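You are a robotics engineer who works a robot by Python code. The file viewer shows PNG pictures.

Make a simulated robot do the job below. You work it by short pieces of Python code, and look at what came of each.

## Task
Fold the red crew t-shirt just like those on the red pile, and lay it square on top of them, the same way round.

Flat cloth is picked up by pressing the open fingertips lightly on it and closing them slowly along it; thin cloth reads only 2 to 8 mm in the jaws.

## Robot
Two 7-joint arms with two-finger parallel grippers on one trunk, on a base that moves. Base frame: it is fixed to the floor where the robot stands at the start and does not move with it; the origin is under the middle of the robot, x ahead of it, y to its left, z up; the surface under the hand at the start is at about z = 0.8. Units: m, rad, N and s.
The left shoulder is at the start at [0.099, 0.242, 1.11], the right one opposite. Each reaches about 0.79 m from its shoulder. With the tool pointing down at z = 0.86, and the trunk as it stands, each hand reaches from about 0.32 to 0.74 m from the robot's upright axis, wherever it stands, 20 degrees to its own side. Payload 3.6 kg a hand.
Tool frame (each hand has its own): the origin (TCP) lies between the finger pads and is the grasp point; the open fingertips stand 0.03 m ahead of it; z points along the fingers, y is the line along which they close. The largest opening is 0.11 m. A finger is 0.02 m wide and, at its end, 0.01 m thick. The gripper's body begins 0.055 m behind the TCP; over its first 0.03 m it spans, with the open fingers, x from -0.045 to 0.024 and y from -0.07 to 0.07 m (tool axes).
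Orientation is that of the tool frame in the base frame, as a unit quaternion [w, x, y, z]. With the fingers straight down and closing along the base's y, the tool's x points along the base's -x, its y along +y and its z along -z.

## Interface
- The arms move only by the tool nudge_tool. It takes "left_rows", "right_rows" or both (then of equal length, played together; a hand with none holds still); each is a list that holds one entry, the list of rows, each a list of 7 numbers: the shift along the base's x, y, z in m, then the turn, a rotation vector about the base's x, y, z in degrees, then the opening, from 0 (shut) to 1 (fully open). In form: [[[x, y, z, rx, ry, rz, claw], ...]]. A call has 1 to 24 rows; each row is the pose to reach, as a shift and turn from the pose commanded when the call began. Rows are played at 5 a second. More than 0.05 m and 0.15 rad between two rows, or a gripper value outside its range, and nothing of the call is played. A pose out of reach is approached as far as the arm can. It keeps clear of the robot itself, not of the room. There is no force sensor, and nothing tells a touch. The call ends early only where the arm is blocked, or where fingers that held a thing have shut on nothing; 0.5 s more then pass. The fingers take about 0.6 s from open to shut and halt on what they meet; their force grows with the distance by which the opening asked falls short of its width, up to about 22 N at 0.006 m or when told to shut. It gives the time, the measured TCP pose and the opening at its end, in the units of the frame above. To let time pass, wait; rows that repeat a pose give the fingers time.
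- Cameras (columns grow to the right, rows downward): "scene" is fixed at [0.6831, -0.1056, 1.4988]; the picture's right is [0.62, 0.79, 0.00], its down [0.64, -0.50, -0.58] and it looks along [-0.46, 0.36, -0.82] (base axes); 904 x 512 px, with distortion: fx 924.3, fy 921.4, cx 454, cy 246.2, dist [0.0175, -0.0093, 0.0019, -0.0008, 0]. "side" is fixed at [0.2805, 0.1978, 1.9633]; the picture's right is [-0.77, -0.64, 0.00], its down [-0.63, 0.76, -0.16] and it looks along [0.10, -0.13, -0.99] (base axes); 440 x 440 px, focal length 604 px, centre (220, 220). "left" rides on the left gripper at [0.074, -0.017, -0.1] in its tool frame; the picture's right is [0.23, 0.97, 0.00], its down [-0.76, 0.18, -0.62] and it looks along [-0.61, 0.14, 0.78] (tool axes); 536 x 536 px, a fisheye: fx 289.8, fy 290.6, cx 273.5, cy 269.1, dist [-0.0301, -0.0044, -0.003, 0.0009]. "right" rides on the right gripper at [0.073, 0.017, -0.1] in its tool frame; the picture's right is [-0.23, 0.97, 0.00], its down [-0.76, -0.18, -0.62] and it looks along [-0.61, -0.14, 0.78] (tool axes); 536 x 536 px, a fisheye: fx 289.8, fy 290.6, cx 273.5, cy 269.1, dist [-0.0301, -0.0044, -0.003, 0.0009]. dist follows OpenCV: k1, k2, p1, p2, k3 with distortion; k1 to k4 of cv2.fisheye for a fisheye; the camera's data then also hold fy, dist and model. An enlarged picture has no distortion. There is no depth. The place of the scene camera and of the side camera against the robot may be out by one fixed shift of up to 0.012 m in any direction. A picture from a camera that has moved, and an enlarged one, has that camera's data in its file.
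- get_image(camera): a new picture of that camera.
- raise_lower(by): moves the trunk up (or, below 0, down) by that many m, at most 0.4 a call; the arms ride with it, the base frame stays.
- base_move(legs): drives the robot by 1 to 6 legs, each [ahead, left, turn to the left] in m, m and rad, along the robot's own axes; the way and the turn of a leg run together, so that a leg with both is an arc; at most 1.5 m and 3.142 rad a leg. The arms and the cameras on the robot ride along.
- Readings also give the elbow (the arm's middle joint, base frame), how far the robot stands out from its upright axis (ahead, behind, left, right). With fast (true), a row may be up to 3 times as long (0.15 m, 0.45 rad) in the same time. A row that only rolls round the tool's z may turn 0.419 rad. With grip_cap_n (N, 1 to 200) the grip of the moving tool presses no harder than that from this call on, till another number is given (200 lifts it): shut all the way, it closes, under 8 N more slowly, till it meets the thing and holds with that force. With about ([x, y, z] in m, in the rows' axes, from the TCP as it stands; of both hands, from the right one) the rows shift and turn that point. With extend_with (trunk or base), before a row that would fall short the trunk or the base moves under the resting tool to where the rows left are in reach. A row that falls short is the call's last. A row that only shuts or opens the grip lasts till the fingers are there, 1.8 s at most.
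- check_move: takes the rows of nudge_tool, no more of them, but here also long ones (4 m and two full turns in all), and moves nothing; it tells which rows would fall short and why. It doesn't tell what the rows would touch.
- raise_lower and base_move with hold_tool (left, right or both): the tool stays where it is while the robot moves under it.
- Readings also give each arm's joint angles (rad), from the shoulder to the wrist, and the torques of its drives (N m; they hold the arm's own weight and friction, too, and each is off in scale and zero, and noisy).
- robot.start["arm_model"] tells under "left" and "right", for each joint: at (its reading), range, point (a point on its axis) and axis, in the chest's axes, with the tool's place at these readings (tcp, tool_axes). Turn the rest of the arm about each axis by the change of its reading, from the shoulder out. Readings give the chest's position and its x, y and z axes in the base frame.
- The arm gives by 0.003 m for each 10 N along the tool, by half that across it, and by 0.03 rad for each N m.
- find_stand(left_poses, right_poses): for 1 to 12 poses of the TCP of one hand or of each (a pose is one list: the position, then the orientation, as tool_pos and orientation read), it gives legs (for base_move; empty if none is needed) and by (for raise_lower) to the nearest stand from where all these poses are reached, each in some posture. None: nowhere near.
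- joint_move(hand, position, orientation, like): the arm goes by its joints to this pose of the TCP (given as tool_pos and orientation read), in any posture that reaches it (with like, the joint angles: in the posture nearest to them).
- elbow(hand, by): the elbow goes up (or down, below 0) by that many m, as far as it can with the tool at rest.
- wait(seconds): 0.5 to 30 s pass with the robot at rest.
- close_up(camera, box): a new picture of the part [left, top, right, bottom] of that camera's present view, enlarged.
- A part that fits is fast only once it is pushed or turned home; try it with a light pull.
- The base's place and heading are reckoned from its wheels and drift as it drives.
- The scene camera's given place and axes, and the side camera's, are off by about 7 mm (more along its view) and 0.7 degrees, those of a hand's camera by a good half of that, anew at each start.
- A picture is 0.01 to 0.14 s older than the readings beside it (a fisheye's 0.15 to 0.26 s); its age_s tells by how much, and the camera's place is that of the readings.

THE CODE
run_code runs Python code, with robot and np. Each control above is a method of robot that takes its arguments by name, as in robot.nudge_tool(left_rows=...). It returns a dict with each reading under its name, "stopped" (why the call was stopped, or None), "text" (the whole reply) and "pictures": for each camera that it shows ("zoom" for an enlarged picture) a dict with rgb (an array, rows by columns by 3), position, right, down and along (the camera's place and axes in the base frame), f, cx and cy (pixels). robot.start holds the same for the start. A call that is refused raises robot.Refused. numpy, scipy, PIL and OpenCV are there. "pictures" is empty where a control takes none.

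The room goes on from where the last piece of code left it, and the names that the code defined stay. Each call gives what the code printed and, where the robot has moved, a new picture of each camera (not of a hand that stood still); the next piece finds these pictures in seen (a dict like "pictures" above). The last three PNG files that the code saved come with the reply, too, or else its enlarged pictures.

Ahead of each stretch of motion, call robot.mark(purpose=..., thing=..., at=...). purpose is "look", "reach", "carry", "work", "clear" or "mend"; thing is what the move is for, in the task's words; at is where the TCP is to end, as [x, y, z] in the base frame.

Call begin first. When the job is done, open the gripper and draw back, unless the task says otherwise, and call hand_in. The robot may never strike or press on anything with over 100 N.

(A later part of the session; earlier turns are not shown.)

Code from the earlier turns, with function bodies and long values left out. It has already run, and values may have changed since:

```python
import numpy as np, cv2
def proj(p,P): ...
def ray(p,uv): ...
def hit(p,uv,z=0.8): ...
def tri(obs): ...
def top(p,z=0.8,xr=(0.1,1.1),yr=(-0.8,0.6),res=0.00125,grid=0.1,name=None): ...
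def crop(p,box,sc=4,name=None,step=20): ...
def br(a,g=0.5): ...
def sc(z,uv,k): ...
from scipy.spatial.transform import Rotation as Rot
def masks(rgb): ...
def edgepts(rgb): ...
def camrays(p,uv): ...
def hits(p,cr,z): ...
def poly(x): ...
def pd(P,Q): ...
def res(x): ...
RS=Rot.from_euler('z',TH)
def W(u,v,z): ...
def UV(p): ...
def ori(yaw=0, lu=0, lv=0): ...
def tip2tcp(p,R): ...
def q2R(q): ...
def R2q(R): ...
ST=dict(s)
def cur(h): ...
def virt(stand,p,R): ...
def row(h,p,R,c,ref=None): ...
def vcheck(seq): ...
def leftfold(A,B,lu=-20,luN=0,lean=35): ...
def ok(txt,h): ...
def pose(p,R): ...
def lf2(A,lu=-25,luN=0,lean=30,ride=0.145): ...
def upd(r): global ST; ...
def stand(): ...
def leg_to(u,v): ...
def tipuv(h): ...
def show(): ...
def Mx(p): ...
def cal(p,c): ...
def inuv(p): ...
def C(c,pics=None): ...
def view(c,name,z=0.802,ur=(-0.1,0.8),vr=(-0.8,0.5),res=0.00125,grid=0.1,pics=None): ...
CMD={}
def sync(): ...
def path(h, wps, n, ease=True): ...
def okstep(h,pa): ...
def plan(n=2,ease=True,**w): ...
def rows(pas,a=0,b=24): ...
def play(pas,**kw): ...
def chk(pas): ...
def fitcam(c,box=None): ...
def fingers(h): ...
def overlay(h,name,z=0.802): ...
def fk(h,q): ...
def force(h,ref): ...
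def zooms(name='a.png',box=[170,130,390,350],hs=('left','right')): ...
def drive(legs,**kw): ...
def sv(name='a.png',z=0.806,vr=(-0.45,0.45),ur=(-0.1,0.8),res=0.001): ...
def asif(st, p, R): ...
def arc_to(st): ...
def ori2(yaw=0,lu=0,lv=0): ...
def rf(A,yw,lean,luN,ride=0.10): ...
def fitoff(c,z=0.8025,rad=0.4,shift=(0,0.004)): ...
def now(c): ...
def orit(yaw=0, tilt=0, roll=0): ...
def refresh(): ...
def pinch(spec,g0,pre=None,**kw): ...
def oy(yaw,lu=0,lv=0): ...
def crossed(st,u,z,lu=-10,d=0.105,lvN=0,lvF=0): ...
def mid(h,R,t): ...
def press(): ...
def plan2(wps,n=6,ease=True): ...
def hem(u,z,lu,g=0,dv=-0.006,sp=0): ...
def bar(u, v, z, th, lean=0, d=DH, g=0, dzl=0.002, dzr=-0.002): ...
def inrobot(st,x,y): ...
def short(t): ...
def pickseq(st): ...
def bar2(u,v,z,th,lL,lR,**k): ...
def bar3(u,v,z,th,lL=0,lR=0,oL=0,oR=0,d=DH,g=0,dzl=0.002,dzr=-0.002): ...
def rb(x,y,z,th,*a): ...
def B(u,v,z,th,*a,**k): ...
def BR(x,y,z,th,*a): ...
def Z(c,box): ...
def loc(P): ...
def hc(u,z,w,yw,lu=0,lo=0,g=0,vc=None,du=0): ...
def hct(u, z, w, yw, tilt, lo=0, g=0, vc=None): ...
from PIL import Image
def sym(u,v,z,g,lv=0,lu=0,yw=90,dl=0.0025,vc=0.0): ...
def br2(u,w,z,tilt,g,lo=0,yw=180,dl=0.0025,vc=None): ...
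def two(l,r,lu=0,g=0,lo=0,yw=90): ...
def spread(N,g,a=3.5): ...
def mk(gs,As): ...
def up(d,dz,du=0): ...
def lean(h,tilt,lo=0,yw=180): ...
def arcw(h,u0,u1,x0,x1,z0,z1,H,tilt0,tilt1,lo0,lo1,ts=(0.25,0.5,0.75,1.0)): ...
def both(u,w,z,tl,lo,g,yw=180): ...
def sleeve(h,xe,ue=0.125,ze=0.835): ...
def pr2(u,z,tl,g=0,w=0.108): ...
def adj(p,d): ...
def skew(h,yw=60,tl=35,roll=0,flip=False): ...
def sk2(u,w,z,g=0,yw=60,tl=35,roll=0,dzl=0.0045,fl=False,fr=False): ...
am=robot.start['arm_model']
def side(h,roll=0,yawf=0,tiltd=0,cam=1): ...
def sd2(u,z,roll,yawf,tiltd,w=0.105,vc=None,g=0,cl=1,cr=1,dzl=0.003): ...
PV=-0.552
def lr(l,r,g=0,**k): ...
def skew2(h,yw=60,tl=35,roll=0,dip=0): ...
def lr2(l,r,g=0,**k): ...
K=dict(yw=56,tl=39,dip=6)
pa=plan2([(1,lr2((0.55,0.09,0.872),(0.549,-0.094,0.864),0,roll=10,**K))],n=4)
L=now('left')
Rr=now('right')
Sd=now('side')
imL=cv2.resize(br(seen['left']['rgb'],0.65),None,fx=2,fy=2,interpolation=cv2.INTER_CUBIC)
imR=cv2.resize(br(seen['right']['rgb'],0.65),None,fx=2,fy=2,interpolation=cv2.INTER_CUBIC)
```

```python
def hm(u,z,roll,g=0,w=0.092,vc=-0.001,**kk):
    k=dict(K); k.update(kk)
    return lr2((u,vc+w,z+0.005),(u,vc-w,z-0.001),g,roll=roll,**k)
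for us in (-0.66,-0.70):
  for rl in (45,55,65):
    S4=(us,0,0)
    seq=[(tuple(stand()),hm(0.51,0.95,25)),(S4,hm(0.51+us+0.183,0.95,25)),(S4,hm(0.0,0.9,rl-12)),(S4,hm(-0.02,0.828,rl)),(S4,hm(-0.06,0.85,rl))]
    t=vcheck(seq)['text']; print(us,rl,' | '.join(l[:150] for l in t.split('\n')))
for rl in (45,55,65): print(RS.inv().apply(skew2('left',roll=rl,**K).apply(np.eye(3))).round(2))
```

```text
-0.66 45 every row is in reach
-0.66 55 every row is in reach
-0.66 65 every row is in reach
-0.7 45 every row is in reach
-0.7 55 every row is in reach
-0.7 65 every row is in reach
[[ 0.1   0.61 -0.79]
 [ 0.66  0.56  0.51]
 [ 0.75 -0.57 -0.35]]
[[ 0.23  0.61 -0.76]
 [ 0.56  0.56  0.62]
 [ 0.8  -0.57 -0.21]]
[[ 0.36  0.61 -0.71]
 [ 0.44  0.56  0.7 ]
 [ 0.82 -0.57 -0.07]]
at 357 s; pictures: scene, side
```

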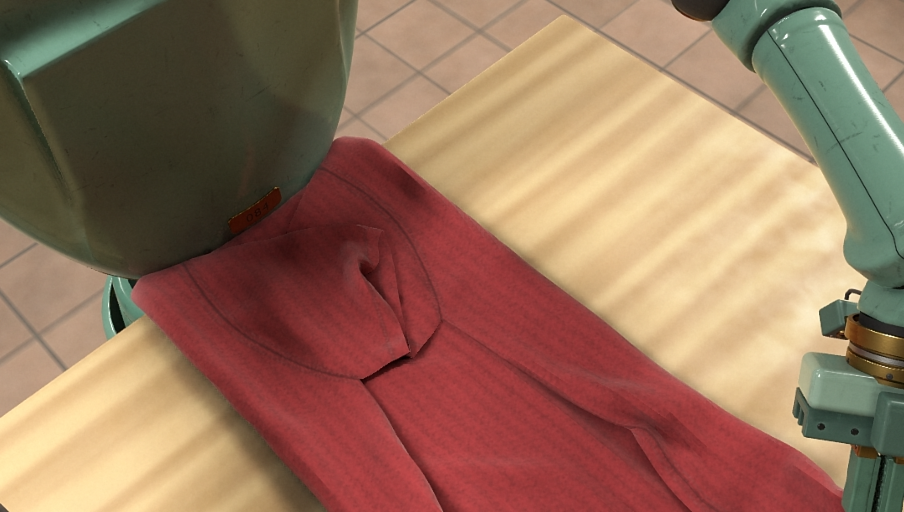

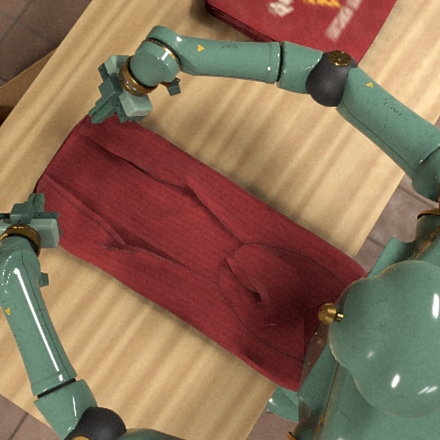

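```python
pa=plan2([(1,hm(0.495,0.968,28))],n=5)
if chk(pa):
    play(pa)
    S4=(-0.645,0.0,0)
    r=drive([arc_to(S4)]); print(r['stopped']); show()
    sv('b.png',z=0.815)
```

```text
5 rows: every row is in reach
None
stand [-0.64  -0.005  0.483] t 361.0 chest [-0.4079, 0.0032, 1.1149]
left tip [0.0366 0.0944 0.9719] open 0.0034 q [1.566, 0.73, -1.309, 1.686, 1.405, -0.85, 0.141] tau [16.12, 1.17, 8.3, 0.39, -0.03, 0.72, -0.15]
right tip [ 0.0389 -0.0899  0.9658] open 0.0033 q [1.346, 0.651, -1.004, 1.676, -2.316, 1.042, 2.653] tau [15.04, 1.03, 6.35, 1.79, -0.05, -0.79, -0.02]
at 361 s; pictures: scene, right, left, side, b.png
```

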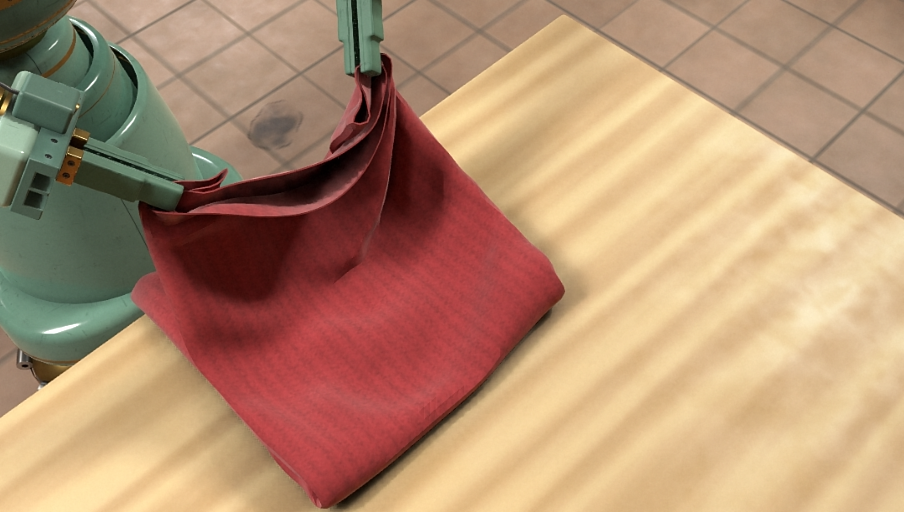

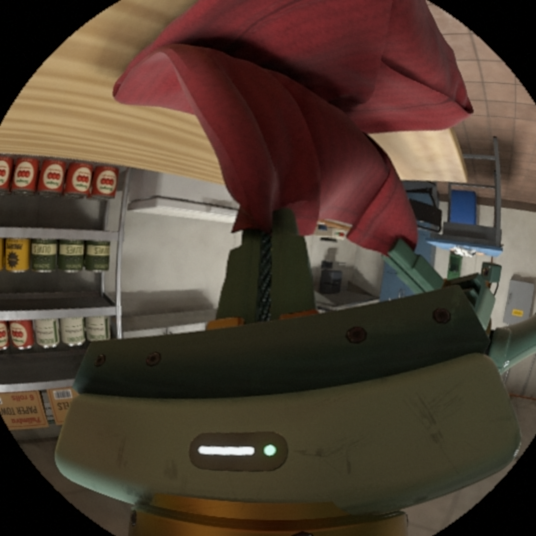

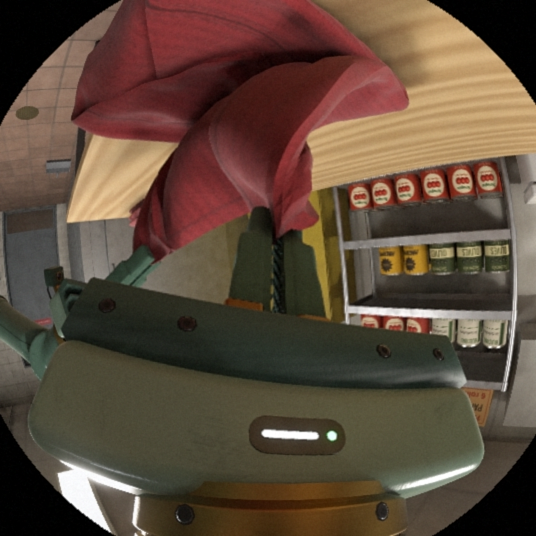

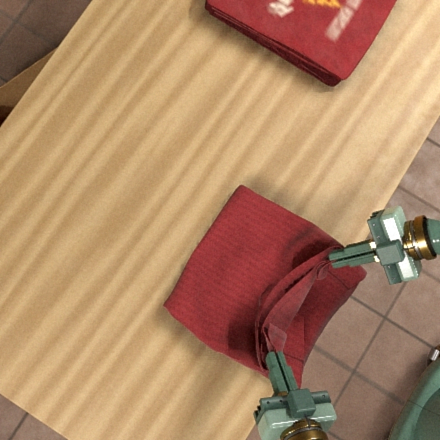

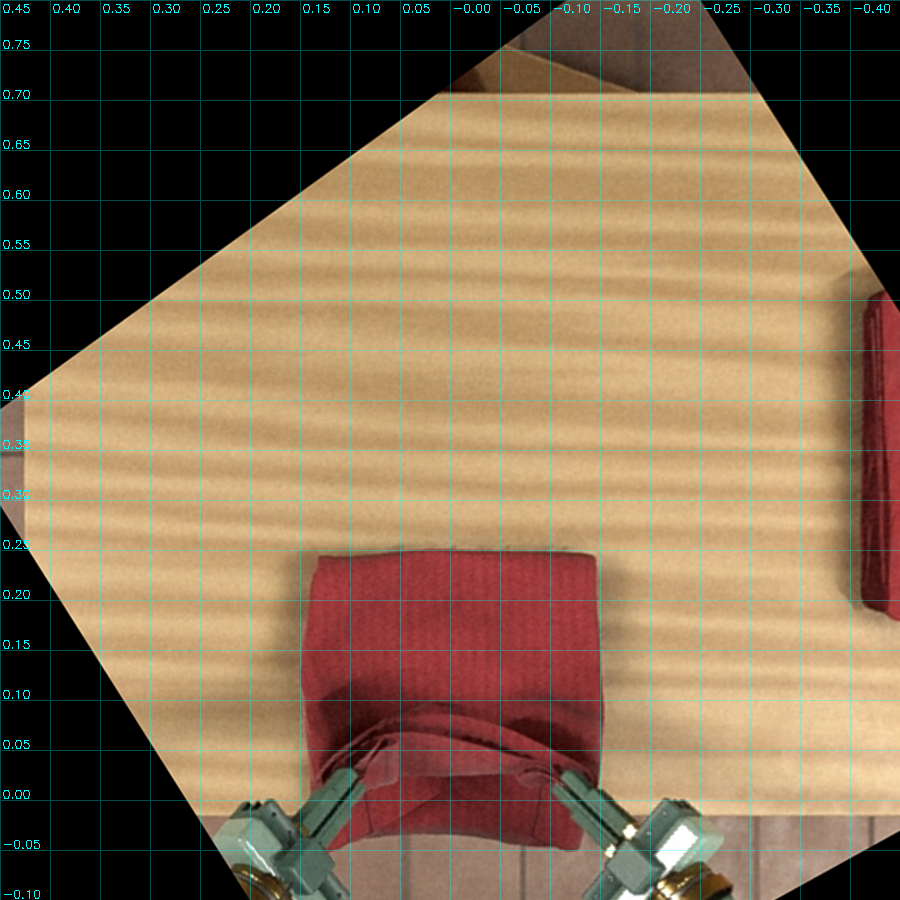

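```python
def fy(h,f,y):
    s=np.array([1,1 if h=='left' else -1,1.]); f=np.array(f)*s; y=np.array(y)*s; f=f/np.linalg.norm(f); y=y-f*(y@f); y/=np.linalg.norm(y)
    R1=RS*Rot.from_matrix(np.array([np.cross(y,f),y,f]).T); R2=R1*Rot.from_euler('z',180,degrees=True)
    return R1 if (CMD[h][1].inv()*R1).magnitude()<(CMD[h][1].inv()*R2).magnitude() else R2
def hf(u,z,f,y,g=0,w=0.095,vc=0.001): return dict(left=((u,vc+w,z+0.003),fy('left',f,y),g),right=((u,vc-w,z-0.001),fy('right',f,y),g))
for f,y in (((0.74,-0.58,-0.343),(0.42,0,0.907)),((0.74,-0.58,-0.343),(0.52,0.2,0.83)),((0.68,-0.66,-0.32),(0.42,0,0.907)),((0.6,-0.72,-0.35),(0.45,0,0.89))):
    t=vcheck([(tuple(stand()),hf(0.01,0.91,f,(0.6,0.35,0.7))),(tuple(stand()),hf(-0.018,0.83,f,y)),(tuple(stand()),hf(-0.06,0.84,f,y,w=0.13))])['text']; print(f,y,' | '.join(l[:170] for l in t.split('\n')))
```

```text
(0.74, -0.58, -0.343) (0.42, 0, 0.907) every row is in reach
(0.74, -0.58, -0.343) (0.52, 0.2, 0.83) every row is in reach
(0.68, -0.66, -0.32) (0.42, 0, 0.907) every row is in reach
(0.6, -0.72, -0.35) (0.45, 0, 0.89) every row is in reach
at 362 s; pictures: scene, side
```

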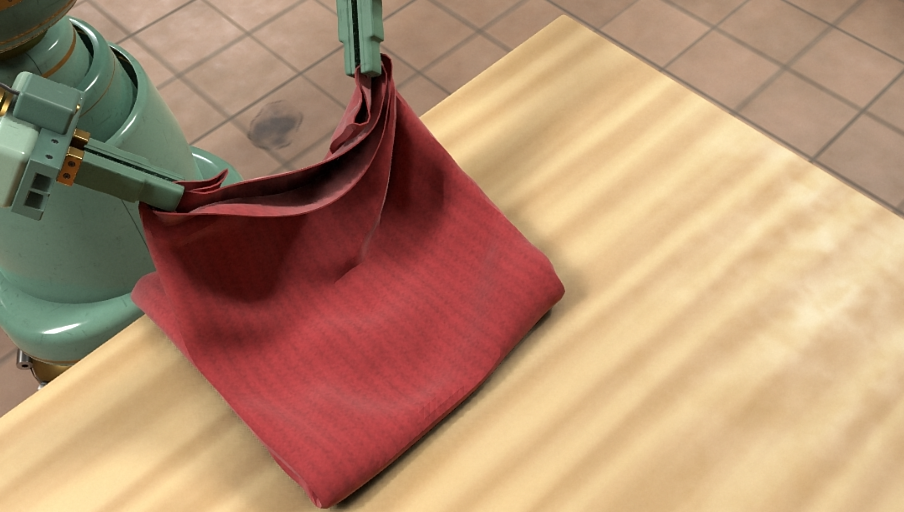

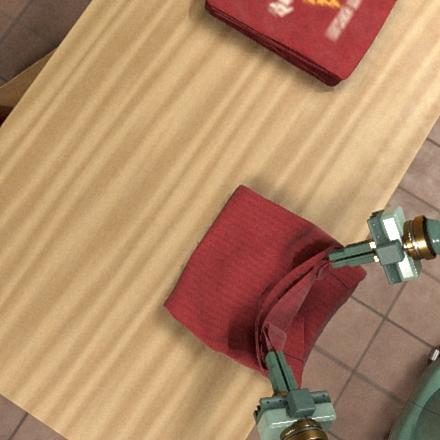

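```python
F=(0.70,-0.62,-0.343)
pa=plan2([(0.5,hf(0.008,0.90,(0.68,-0.6,-0.42),(0.6,0.3,0.7),w=0.095)),(1,hf(-0.017,0.833,F,(0.42,0,0.907),w=0.098))],n=10)
if chk(pa):
    play(pa); show()
    sv('b.png',z=0.82,vr=(-0.3,0.3),ur=(-0.15,0.35),res=0.0006)
    Image.fromarray(br(robot.close_up(camera='scene',box=[100,90,600,512])['pictures']['zoom']['rgb'],0.65)).save('a.png')
```

```text
10 rows: every row is in reach
stand [-0.64  -0.005  0.483] t 364.4 chest [-0.4088, 0.0032, 1.1143]
left tip [-0.0179  0.0993  0.8366] open 0.0034 q [1.091, 0.82, -1.29, 1.798, 0.407, -0.342, -0.414] tau [11.76, 3.39, 7.26, 2.34, -0.21, 0.45, -0.09]
right tip [-0.0182 -0.0971  0.8328] open 0.0033 q [0.887, 0.759, -1.025, 1.806, -2.707, 0.435, 2.168] tau [11.53, 3.59, 5.2, 3.43, -0.17, -0.73, 0.07]
at 365 s; pictures: scene, right, left, side, b.png, a.png
```

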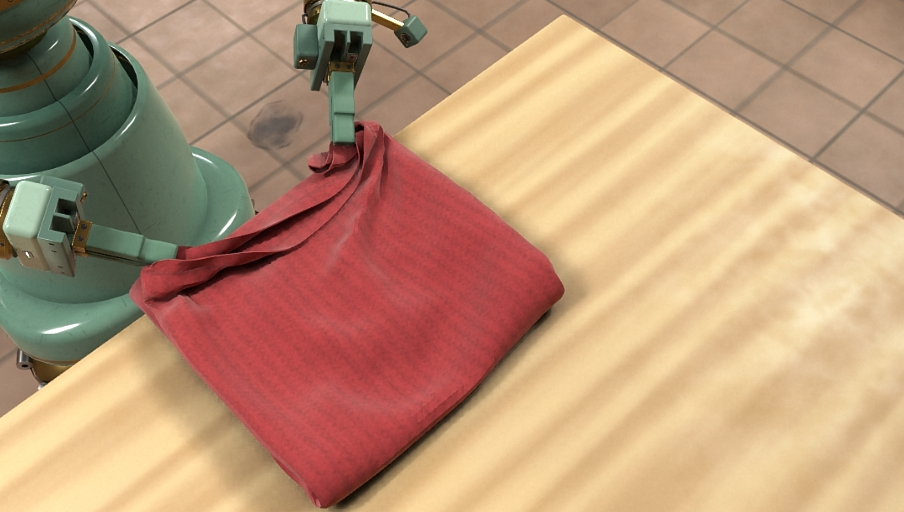

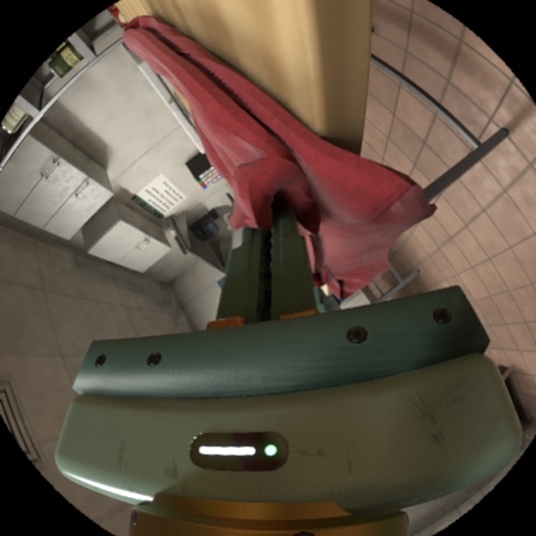

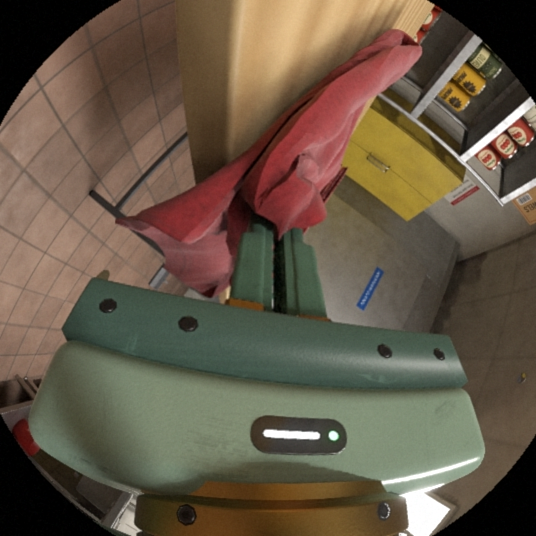

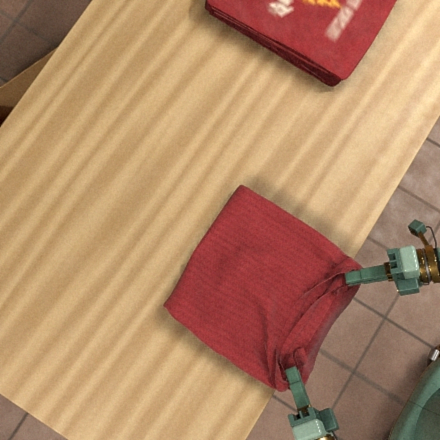

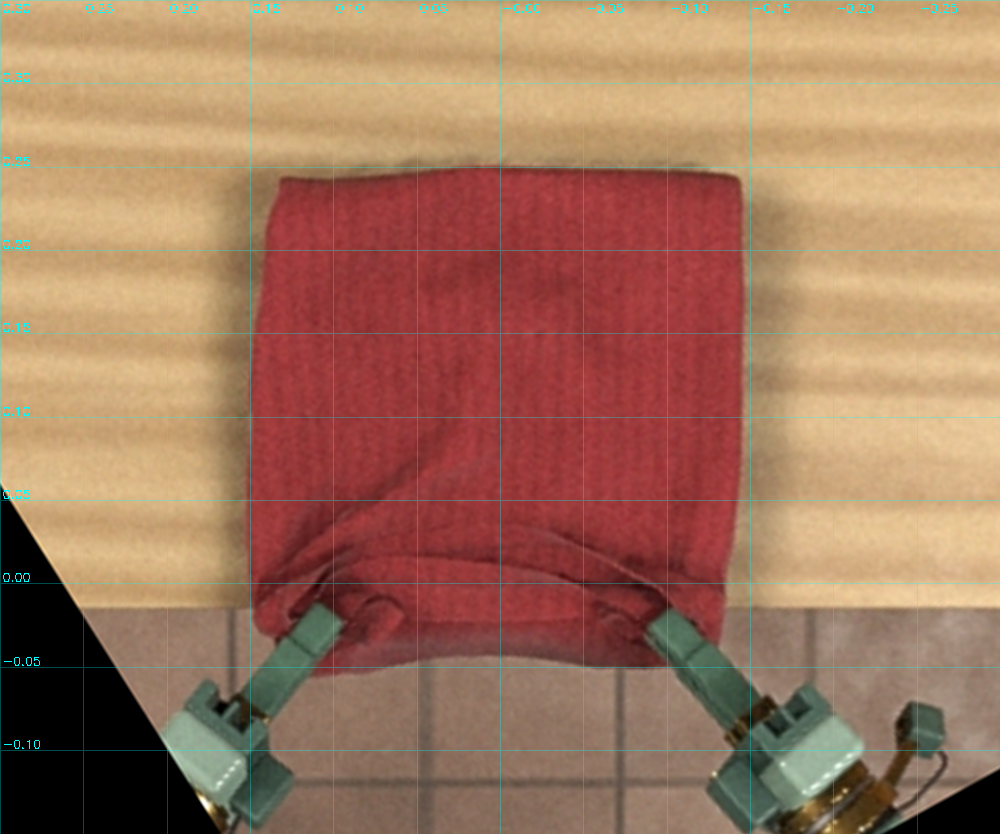

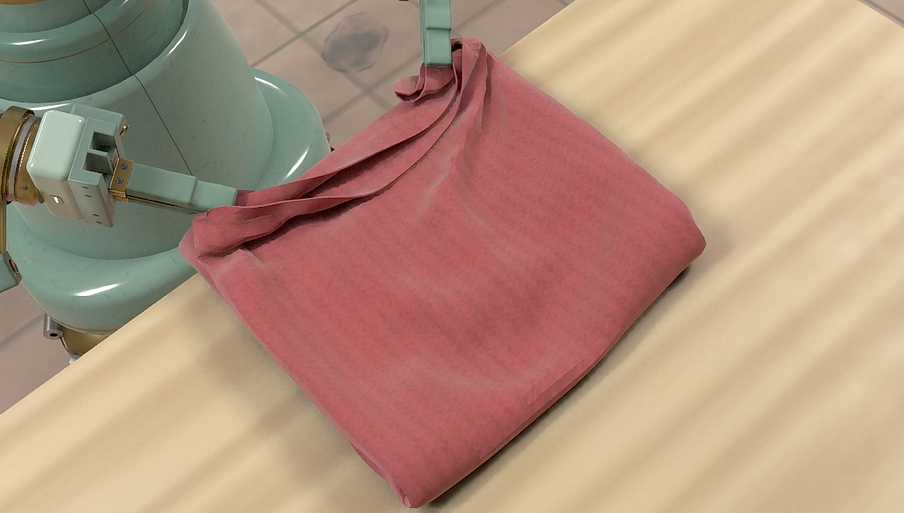

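```python
pa=plan2([(0.6,hf(-0.033,0.826,F,(0.42,0,0.907),w=0.103)),(1,hf(-0.033,0.826,F,(0.42,0,0.907),g=0.016,w=0.103))],n=4,ease=False)
if chk(pa):
    play(pa)
    robot.mark(purpose='clear',thing='hem of the red t-shirt',at=list(W(-0.1,0.16,0.87)))
    pb=plan2([(1,hf(-0.08,0.848,F,(0.42,0,0.907),g=0.016,w=0.14))],n=4)
    if chk(pb): play(pb)
    show()
    sv('b.png',z=0.82,vr=(-0.3,0.3),ur=(-0.15,0.35),res=0.0006)
    Image.fromarray(br(robot.close_up(camera='scene',box=[100,90,500,380])['pictures']['zoom']['rgb'],0.65)).save('a.png')
    zooms('c.png',[130,100,410,340])
```

```text
4 rows: every row is in reach
4 rows: every row is in reach
stand [-0.64  -0.005  0.483] t 367.9 chest [-0.4087, 0.0029, 1.1145]
left tip [-0.0817  0.1401  0.8516] open 0.0158 q [0.937, 1.044, -1.182, 2.061, 0.342, -0.367, -0.349] tau [10.07, 5.23, 6.49, 2.41, -0.14, 0.61, -0.14]
right tip [-0.0806 -0.1384  0.8475] open 0.0156 q [0.599, 0.915, -0.768, 2.065, -2.66, 0.483, 2.053] tau [8.56, 4.45, 4.61, 3.61, -0.08, -0.87, 0.01]
at 369 s; pictures: scene, right, left, side, b.png, a.png, c.png
```

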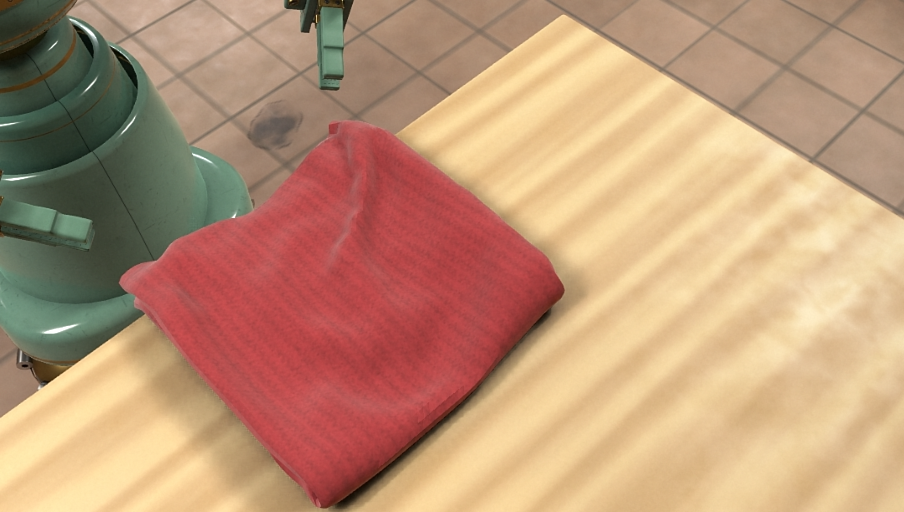

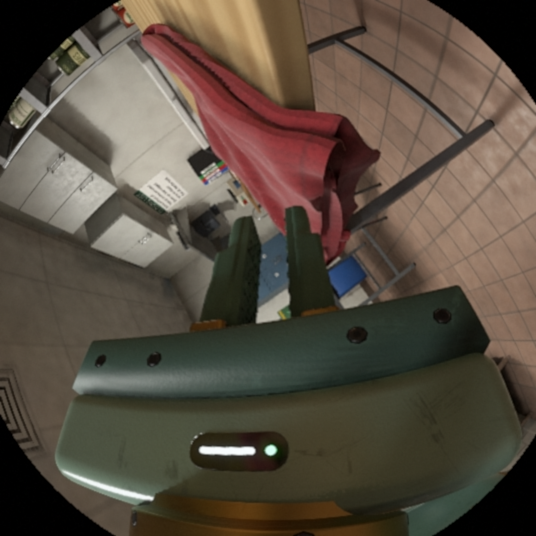

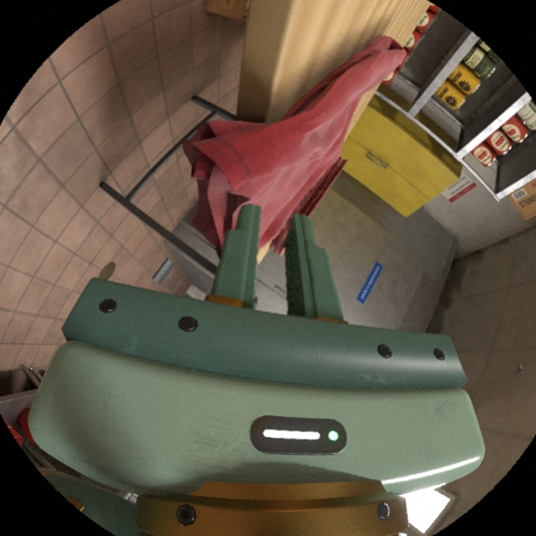

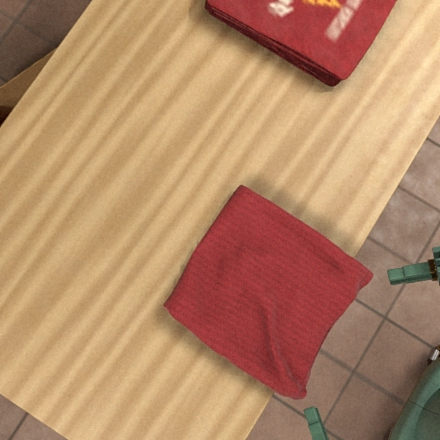

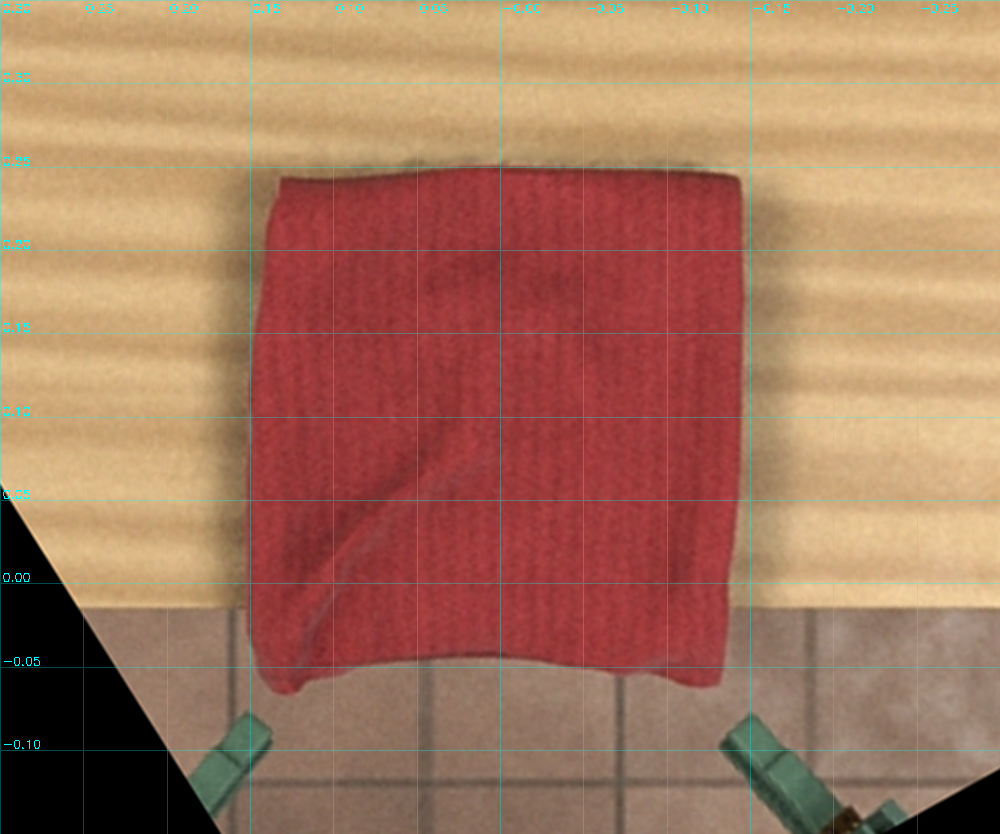

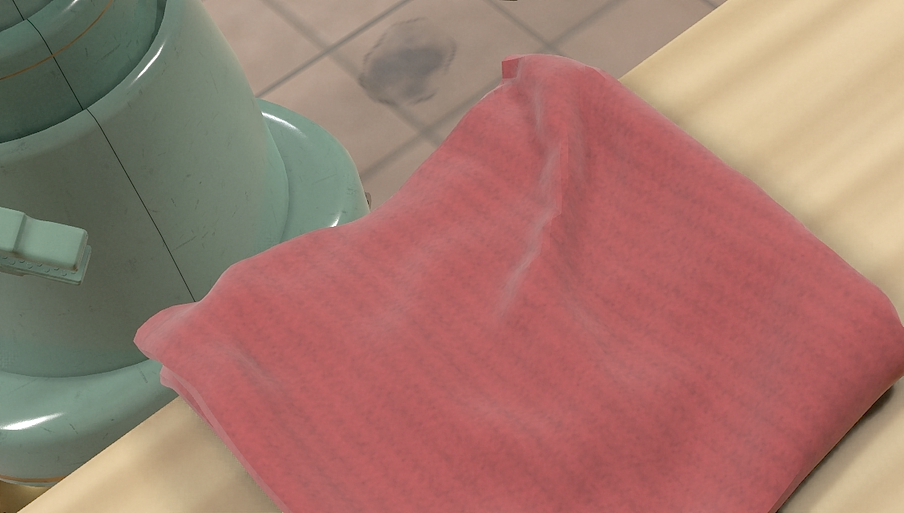

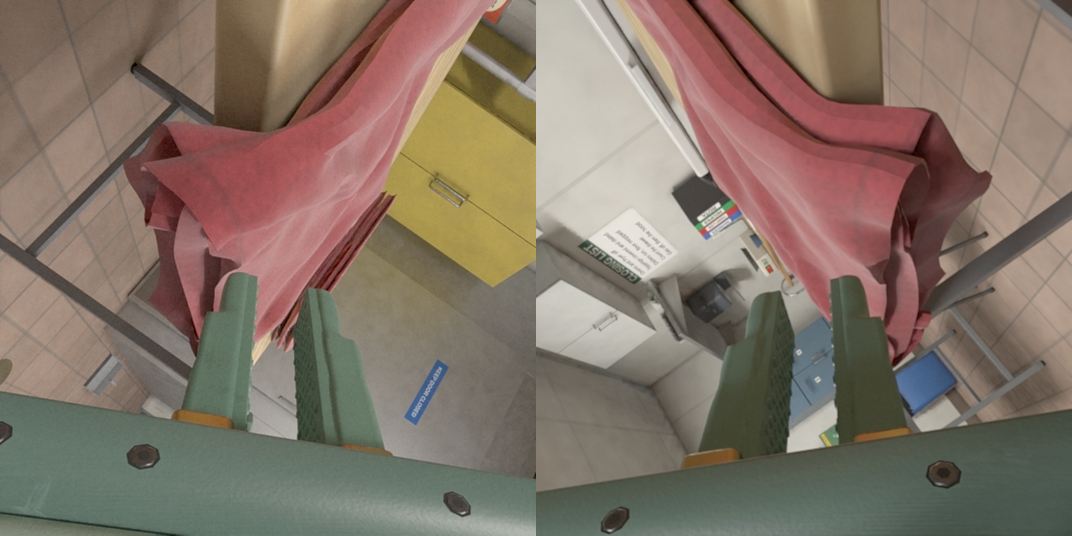

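```python
ZL=robot.close_up(camera='left',box=[160,80,320,240])['pictures']['zoom']; ZR=robot.close_up(camera='right',box=[240,70,400,230])['pictures']['zoom']
def grid_on(im,zc,pts,col):
    for p in pts:
        q=proj(zc,np.array(p)).round().astype(int); cv2.circle(im,tuple(int(x) for x in q),2,col,-1)
ims=[]
for Zp,h,s in((ZL,'left',1),(ZR,'right',-1)):
    zc=C(h,{h:Zp}); im=np.ascontiguousarray(br(Zp['rgb'],0.7))
    for u in np.arange(-0.07,0.011,0.01):
        grid_on(im,zc,[(u,s*0.137,z) for z in np.arange(0.76,0.841,0.01)],(255,255,0))
    grid_on(im,zc,[(-0.013,v,0.80) for v in s*np.arange(0.1,0.25,0.005)],(0,255,255))
    grid_on(im,zc,[(-0.04,s*0.137,0.80)],(0,0,255))
    ims.append(im)
Image.fromarray(cv2.resize(np.hstack(ims),None,fx=1.6,fy=1.6,interpolation=cv2.INTER_CUBIC)).save('a.png')
```

```text
at 369 s; pictures: a.png
```

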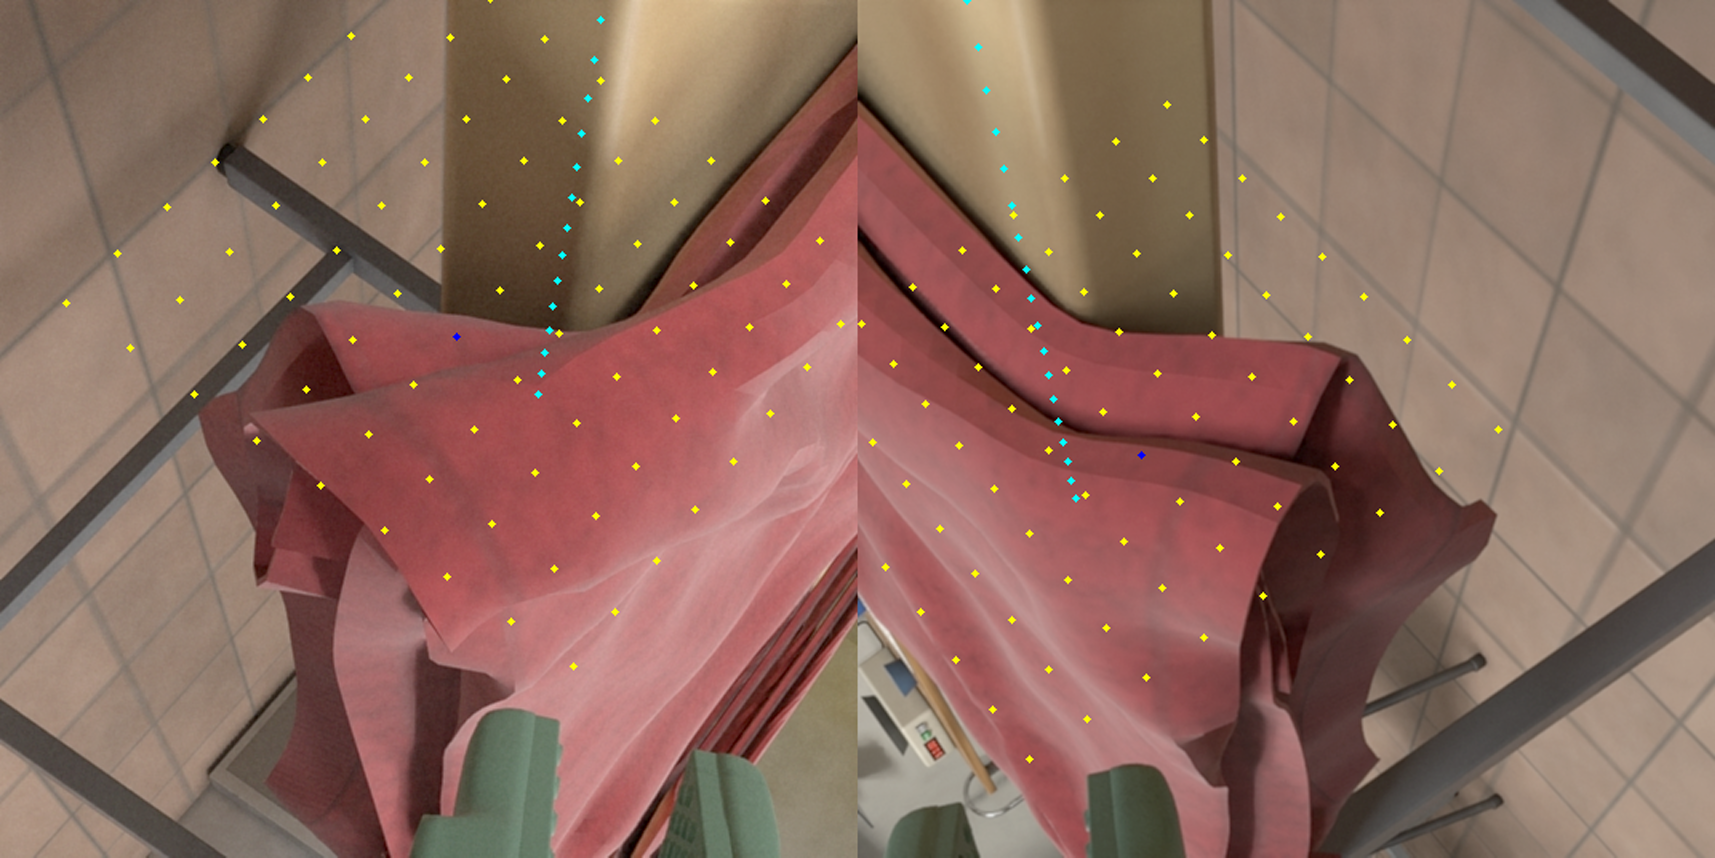

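```python
def sg(u,zl,zr,wl,wr,roll,yawf,tiltd,g,vc=0.0): return dict(left=((u,vc+wl,zl),side('left',roll,yawf,tiltd,1),g),right=((u,vc-wr,zr),side('right',roll,yawf,tiltd,1),g))
print([np.degrees((CMD[h][1].inv()*side(h,-5,12,25,1)).magnitude()) for h in('left','right')])
robot.mark(purpose='reach',thing='shoulder corners of the folded red t-shirt',at=list(W(-0.043,0.125,0.81)))
pa=plan2([(0.5,sg(-0.072,0.828,0.82,0.185,0.175,-5,28,23,0.06)),(1,sg(-0.05,0.798,0.789,0.175,0.165,-5,12,25,0.09))],n=7)
if chk(pa):
    play(pa); show()
    refresh(); zooms('c.png',[110,70,430,370])
    sv('b.png',z=0.81,vr=(-0.35,0.35),ur=(-0.2,0.3),res=0.0007)
```

```text
[np.float64(48.79579891685368), np.float64(48.79579891685367)]
11 rows: every row is in reach
stand [-0.64  -0.005  0.483] t 372.2 chest [-0.4088, 0.0029, 1.1144]
left tip [-0.0518  0.175   0.7984] open 0.0898 q [1.641, 0.806, -2.087, 1.278, -0.176, 0.918, -0.796] tau [14.7, 2.36, 6.43, -1.07, 0.66, 0.47, -0.05]
right tip [-0.0508 -0.1645  0.7898] open 0.0895 q [1.799, 0.682, -2.457, 1.286, -2.372, -0.946, 2.552] tau [14.06, -0.31, 4.07, -1.91, 0.44, -0.49, 0.06]
at 372 s; pictures: scene, right, left, side, c.png, b.png
```

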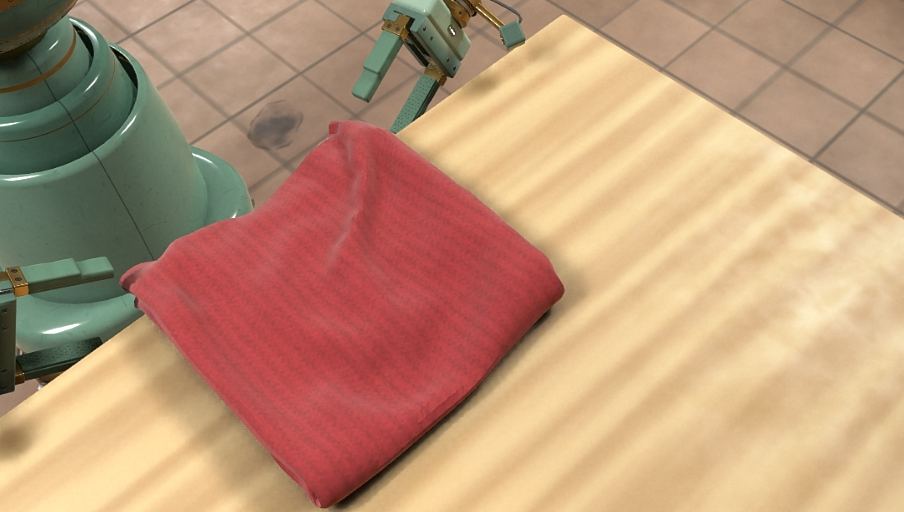

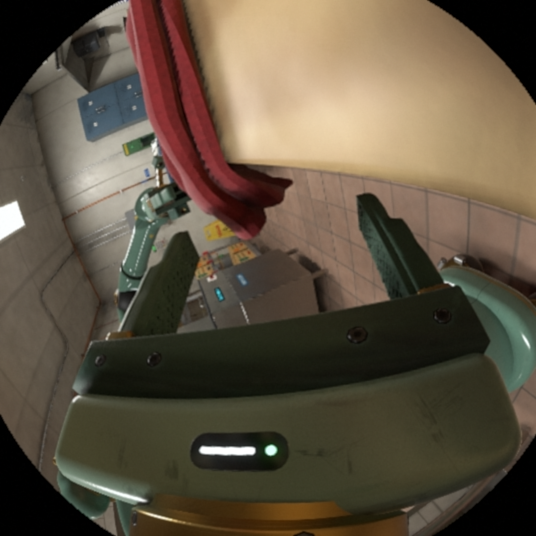

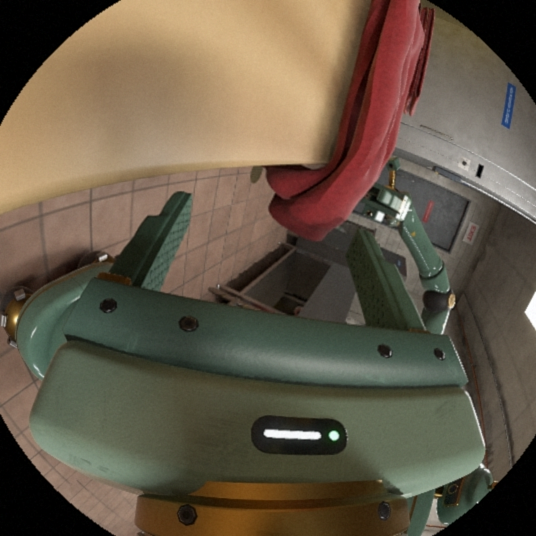

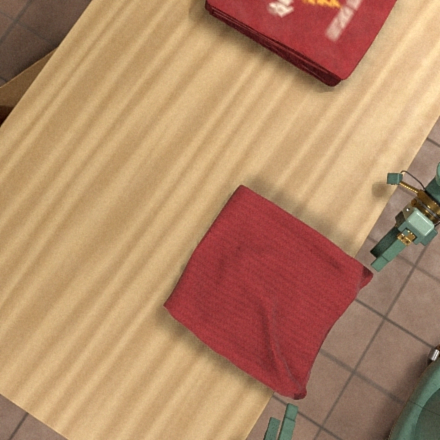

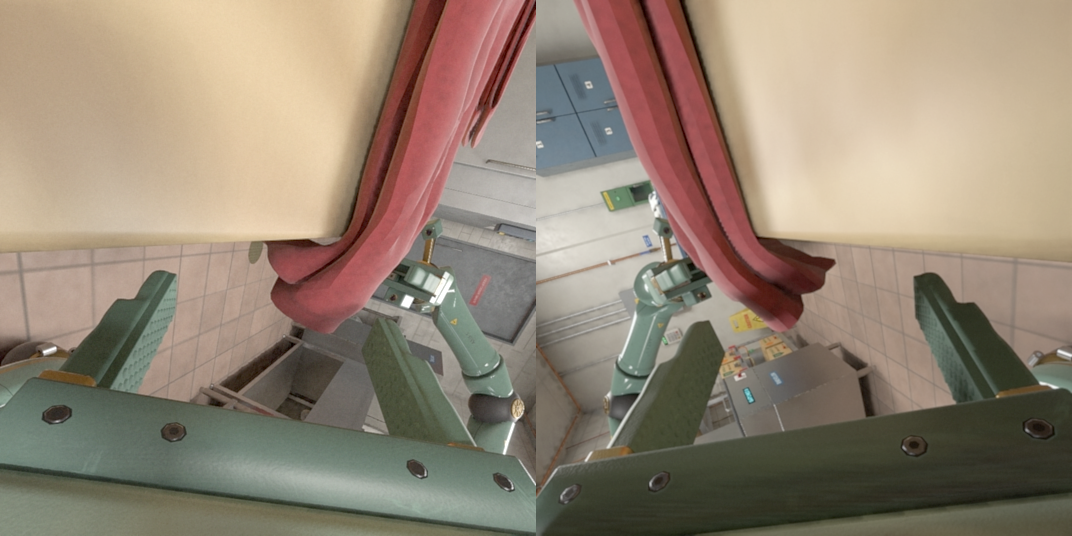

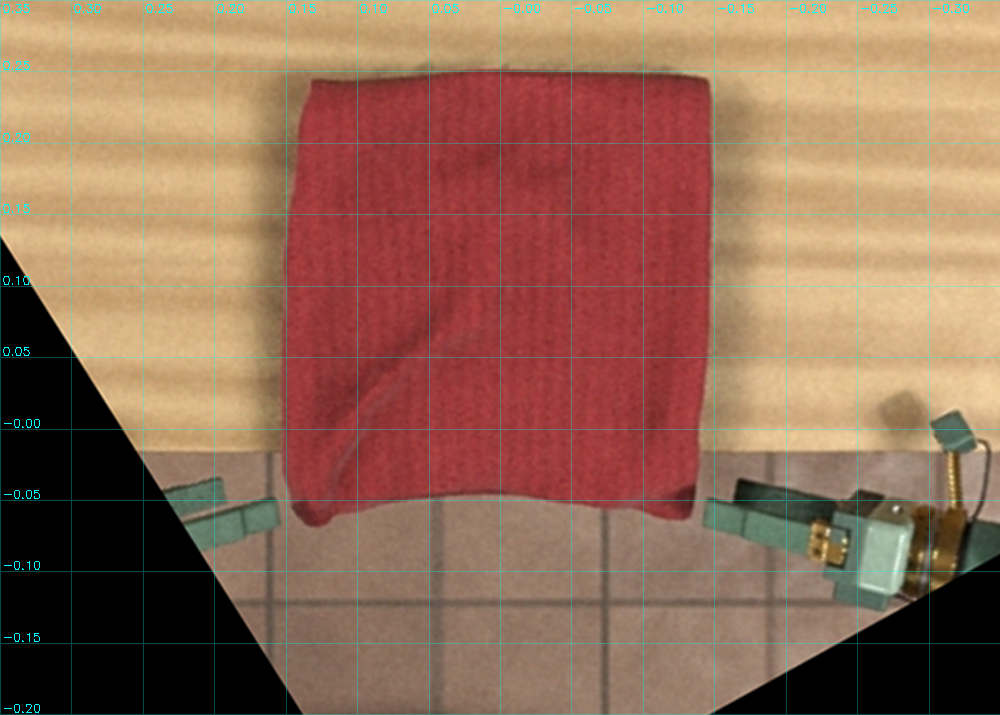

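```python
def seqfor(cl,cr,pre=[]):
    k=dict(cl=cl,cr=cr); S5=tuple(stand()); S6=(-0.182,PV,0)
    return pre+[(S5,sd2(-0.036,0.8,-5,12,25,w=0.098,**k)),(S5,sd2(-0.03,0.9,25,8,15,w=0.098,**k)),(S5,sd2(0.02,1.0,55,5,10,w=0.098,**k)),((-0.45,0,0),sd2(0.2,1.18,90,0,0,w=0.098,**k)),(S6,sd2(0.2,1.18,90,0,0,vc=PV,w=0.098,**k)),(S6,sd2(0.36,1.07,135,0,5,vc=PV,w=0.098,**k)),(S6,sd2(0.44,0.95,165,0,12,vc=PV,w=0.098,**k)),(S6,sd2(0.47,0.875,180,0,15,vc=PV,w=0.098,**k)),(S6,sd2(0.47,0.885,180,0,15,w=0.16,vc=PV,**k))]
print(vcheck(seqfor(1,1))['text'])
print({k:v for k,v in ST.items() if 'turn' in k})
```

```text
left hand would fall short: row 8, 9 (row 8: joint 7 at its end (1 is at the shoulder); short by 0.007 m and 0.559 rad; another posture of the arm reaches the last pose; with extend_with the robot looks for a place from which the rows are in reach)
right hand would fall short: row 2, 3, 4, 5, 6, 7, 8 (row 2: joint 3, 7 at its end (1 is at the shoulder); short by 0.013 m and 0.07 rad; another posture of the arm reaches the last pose; with extend_with the robot looks for a place from which the rows are in reach)
{"left joints allow a turn about the tool's z of": [2.618, -4.014], "right joints allow a turn about the tool's z of": [0.524, -5.76]}
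at 372 s; pictures: scene, side
```

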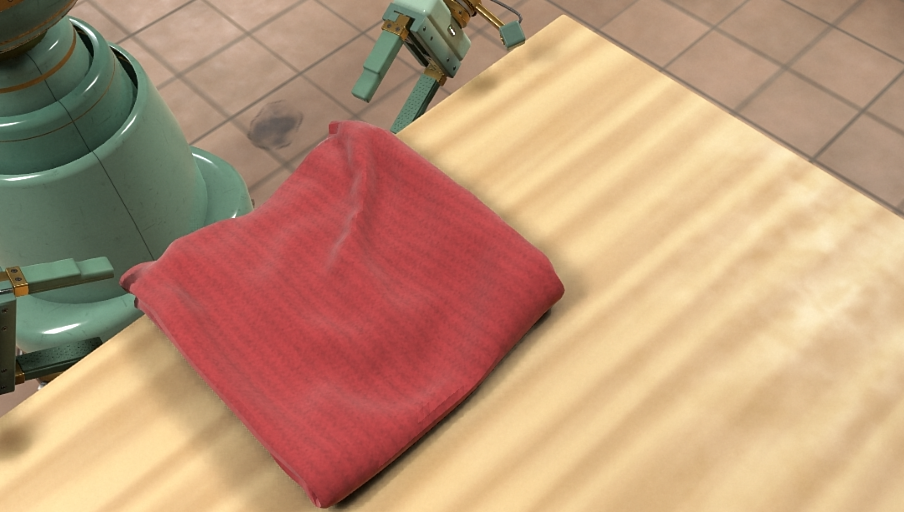

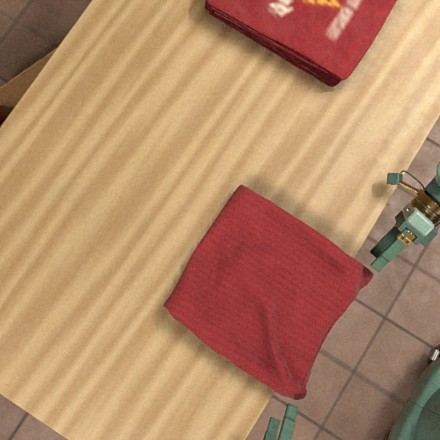

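```python
print({k:v for k,v in ST.items() if 'elbow' in k or 'chest' in k})
from scipy.optimize import least_squares
RNG=np.array(am['left']['range'])
def ikc(h,st,d,q0,w=0.002):
    P,R=virt(st,tip2tcp(W(*d[h][0]),d[h][1]),d[h][1])
    Cx=np.array(ST['chest axes']).T; cp=np.array(ST[[k for k in ST if k.startswith('chest') and 'axes' not in k][0]])
    p=Cx.T@(P-cp); Rm=Cx.T@R.as_matrix()
    def f(q):
        a,b,_,_=fk(h,q); return np.r_[(a-p),0.2*Rot.from_matrix(b@Rm.T).as_rotvec(),w*(q-q0)]
    s=least_squares(f,q0); return s.x,np.linalg.norm(s.fun[:6])
for h in('left','right'):
    q=np.array(ST[h+'_joint angles'])
    for st,d in seqfor(1,1):
        q,e=ikc(h,st,d,q); print(h,q.round(2),round(e,4))
```

```text
{'left_elbow': [-0.2191, 0.48, 1.0599], 'right_elbow': [-0.0851, -0.384, 1.0889], 'chest position': [-0.4088, 0.0029, 1.1144], 'chest axes': [[0.9677, 0.1217, -0.2206], [-0.1248, 0.9922, -0.0001], [0.2188, 0.0276, 0.9754]]}
left [ 1.64  0.66 -2.06  1.28 -0.11  0.76 -0.7 ] 0.0
left [ 1.8   0.69 -2.11  1.31  0.01  0.98 -0.29] 0.0
left [ 1.95  0.54 -2.2   1.    0.05  1.32  0.25] 0.0
left [ 2.21  0.5  -2.27  0.94  0.17  1.56  0.96] 0.0
left [ 2.74  1.24 -2.36  2.29  0.2   0.76  1.24] 0.0001
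left [ 2.32  0.78 -2.42  1.65  0.27  1.14  1.55] 0.0
left [ 2.01  0.48 -2.51  1.12  0.26  1.39  1.9 ] 0.0
left [ 1.76  0.31 -2.56  0.69  0.24  1.58  2.12] 0.0001
left [ 1.74  0.38 -2.59  0.58  0.14  1.78  2.06] 0.0
right [ 1.8   0.56 -2.41  1.3  -2.35 -0.8   2.53] 0.0
right [ 1.95  0.6  -2.43  1.33 -2.23 -1.03  3.17] 0.0
right [ 2.03  0.49 -2.41  1.04 -2.13 -1.34  4.03] 0.0001
right [ 2.23  0.48 -2.33  0.94 -2.   -1.57  5.  ] 0.0001
right [ 2.86  1.19 -2.51  2.29 -2.44 -0.8   4.69] 0.0001
right [ 2.34  0.77 -2.46  1.65 -2.2  -1.17  5.29] 0.0001
right [ 1.99  0.49 -2.48  1.11 -2.12 -1.39  5.85] 0.0001
right [ 1.73  0.33 -2.46  0.67 -2.07 -1.57  6.22] 0.0001
right [ 1.7   0.4  -2.43  0.55 -2.05 -1.77  6.34] 0.0
at 372 s; pictures: none, as the robot has not moved
```

```python
S5=tuple(stand())
def mix(dl,dr): return dict(left=dl['left'],right=dr['right'])
hold=sg(-0.05,0.798,0.789,0.175,0.165,-5,12,25,0.09)
pre=[(S5,mix(hold,sg(-0.10,0.8,0.80,0.175,0.175,-65,12,25,0.05))),(S5,mix(hold,sg(-0.11,0.8,0.80,0.175,0.175,-125,12,25,0.05))),(S5,mix(hold,sg(-0.05,0.8,0.79,0.175,0.165,-185,12,25,0.09)))]
def seq2(carry_ahead,rc,rend,S6u=-0.182,cl=1,cr=-1):
    k=dict(cl=cl,cr=cr,w=0.098); S6=(S6u,PV,0); Sc=(0.2-carry_ahead,PV,0)
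    return pre+[(S5,sd2(-0.036,0.8,-5,12,25,**k)),(S5,sd2(-0.03,0.9,30,8,15,**k)),(S5,sd2(0.0,1.03,80,5,10,**k)),(S5,sd2(S5[0]+carry_ahead,1.17,rc,0,0,**k)),(Sc,sd2(0.2,1.18,rc,0,0,vc=PV,**k)),(S6,sd2(0.36,1.07,(rc+rend)/2,0,5,vc=PV,**k)),(S6,sd2(0.44,0.95,rend-8,0,12,vc=PV,**k)),(S6,sd2(0.47,0.875,rend,0,15,vc=PV,**k)),(S6,sd2(0.47,0.885,rend,0,15,vc=PV,**dict(k,w=0.16)))]
for ca in (0.385,0.45,0.55,0.62):
    for rc,re_ in ((120,180),(120,165)):
        try: t=vcheck(seq2(ca,rc,re_))['text']
        except Exception as e: t=str(e)
        print(ca,rc,re_,' | '.join(l[:170] for l in t.split('\n')))
```

```text
0.385 120 180 left hand would fall short: row 11, 12 (row 11: joint 7 at its end (1 is at the shoulder); short by 0.007 m and 0.559 rad; another posture of the arm reaches the last pos | right hand would fall short: row 11, 12 (row 11: joint 3, 7 at its end (1 is at the shoulder); short by 0.007 m and 0.0 rad; another posture of the arm reaches the last p
0.385 120 165 every row is in reach
0.45 120 180 left hand would fall short: row 11, 12 (row 11: joint 7 at its end (1 is at the shoulder); short by 0.007 m and 0.559 rad; another posture of the arm reaches the last pos | right hand would fall short: row 11, 12 (row 11: joint 3, 7 at its end (1 is at the shoulder); short by 0.007 m and 0.0 rad; another posture of the arm reaches the last p
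0.45 120 165 every row is in reach
0.55 120 180 left hand would fall short: row 11, 12 (row 11: joint 7 at its end (1 is at the shoulder); short by 0.007 m and 0.559 rad; another posture of the arm reaches the last pos | right hand would fall short: row 11, 12 (row 11: joint 3, 7 at its end (1 is at the shoulder); short by 0.007 m and 0.0 rad; another posture of the arm reaches the last p
0.55 120 165 every row is in reach
0.62 120 180 left hand would fall short: row 11, 12 (row 11: joint 7 at its end (1 is at the shoulder); short by 0.007 m and 0.559 rad; another posture of the arm reaches the last pos | right hand would fall short: row 11, 12 (row 11: joint 3, 7 at its end (1 is at the shoulder); short by 0.007 m and 0.0 rad; another posture of the arm reaches the last p
0.62 120 165 every row is in reach
at 372 s; pictures: scene, side
```

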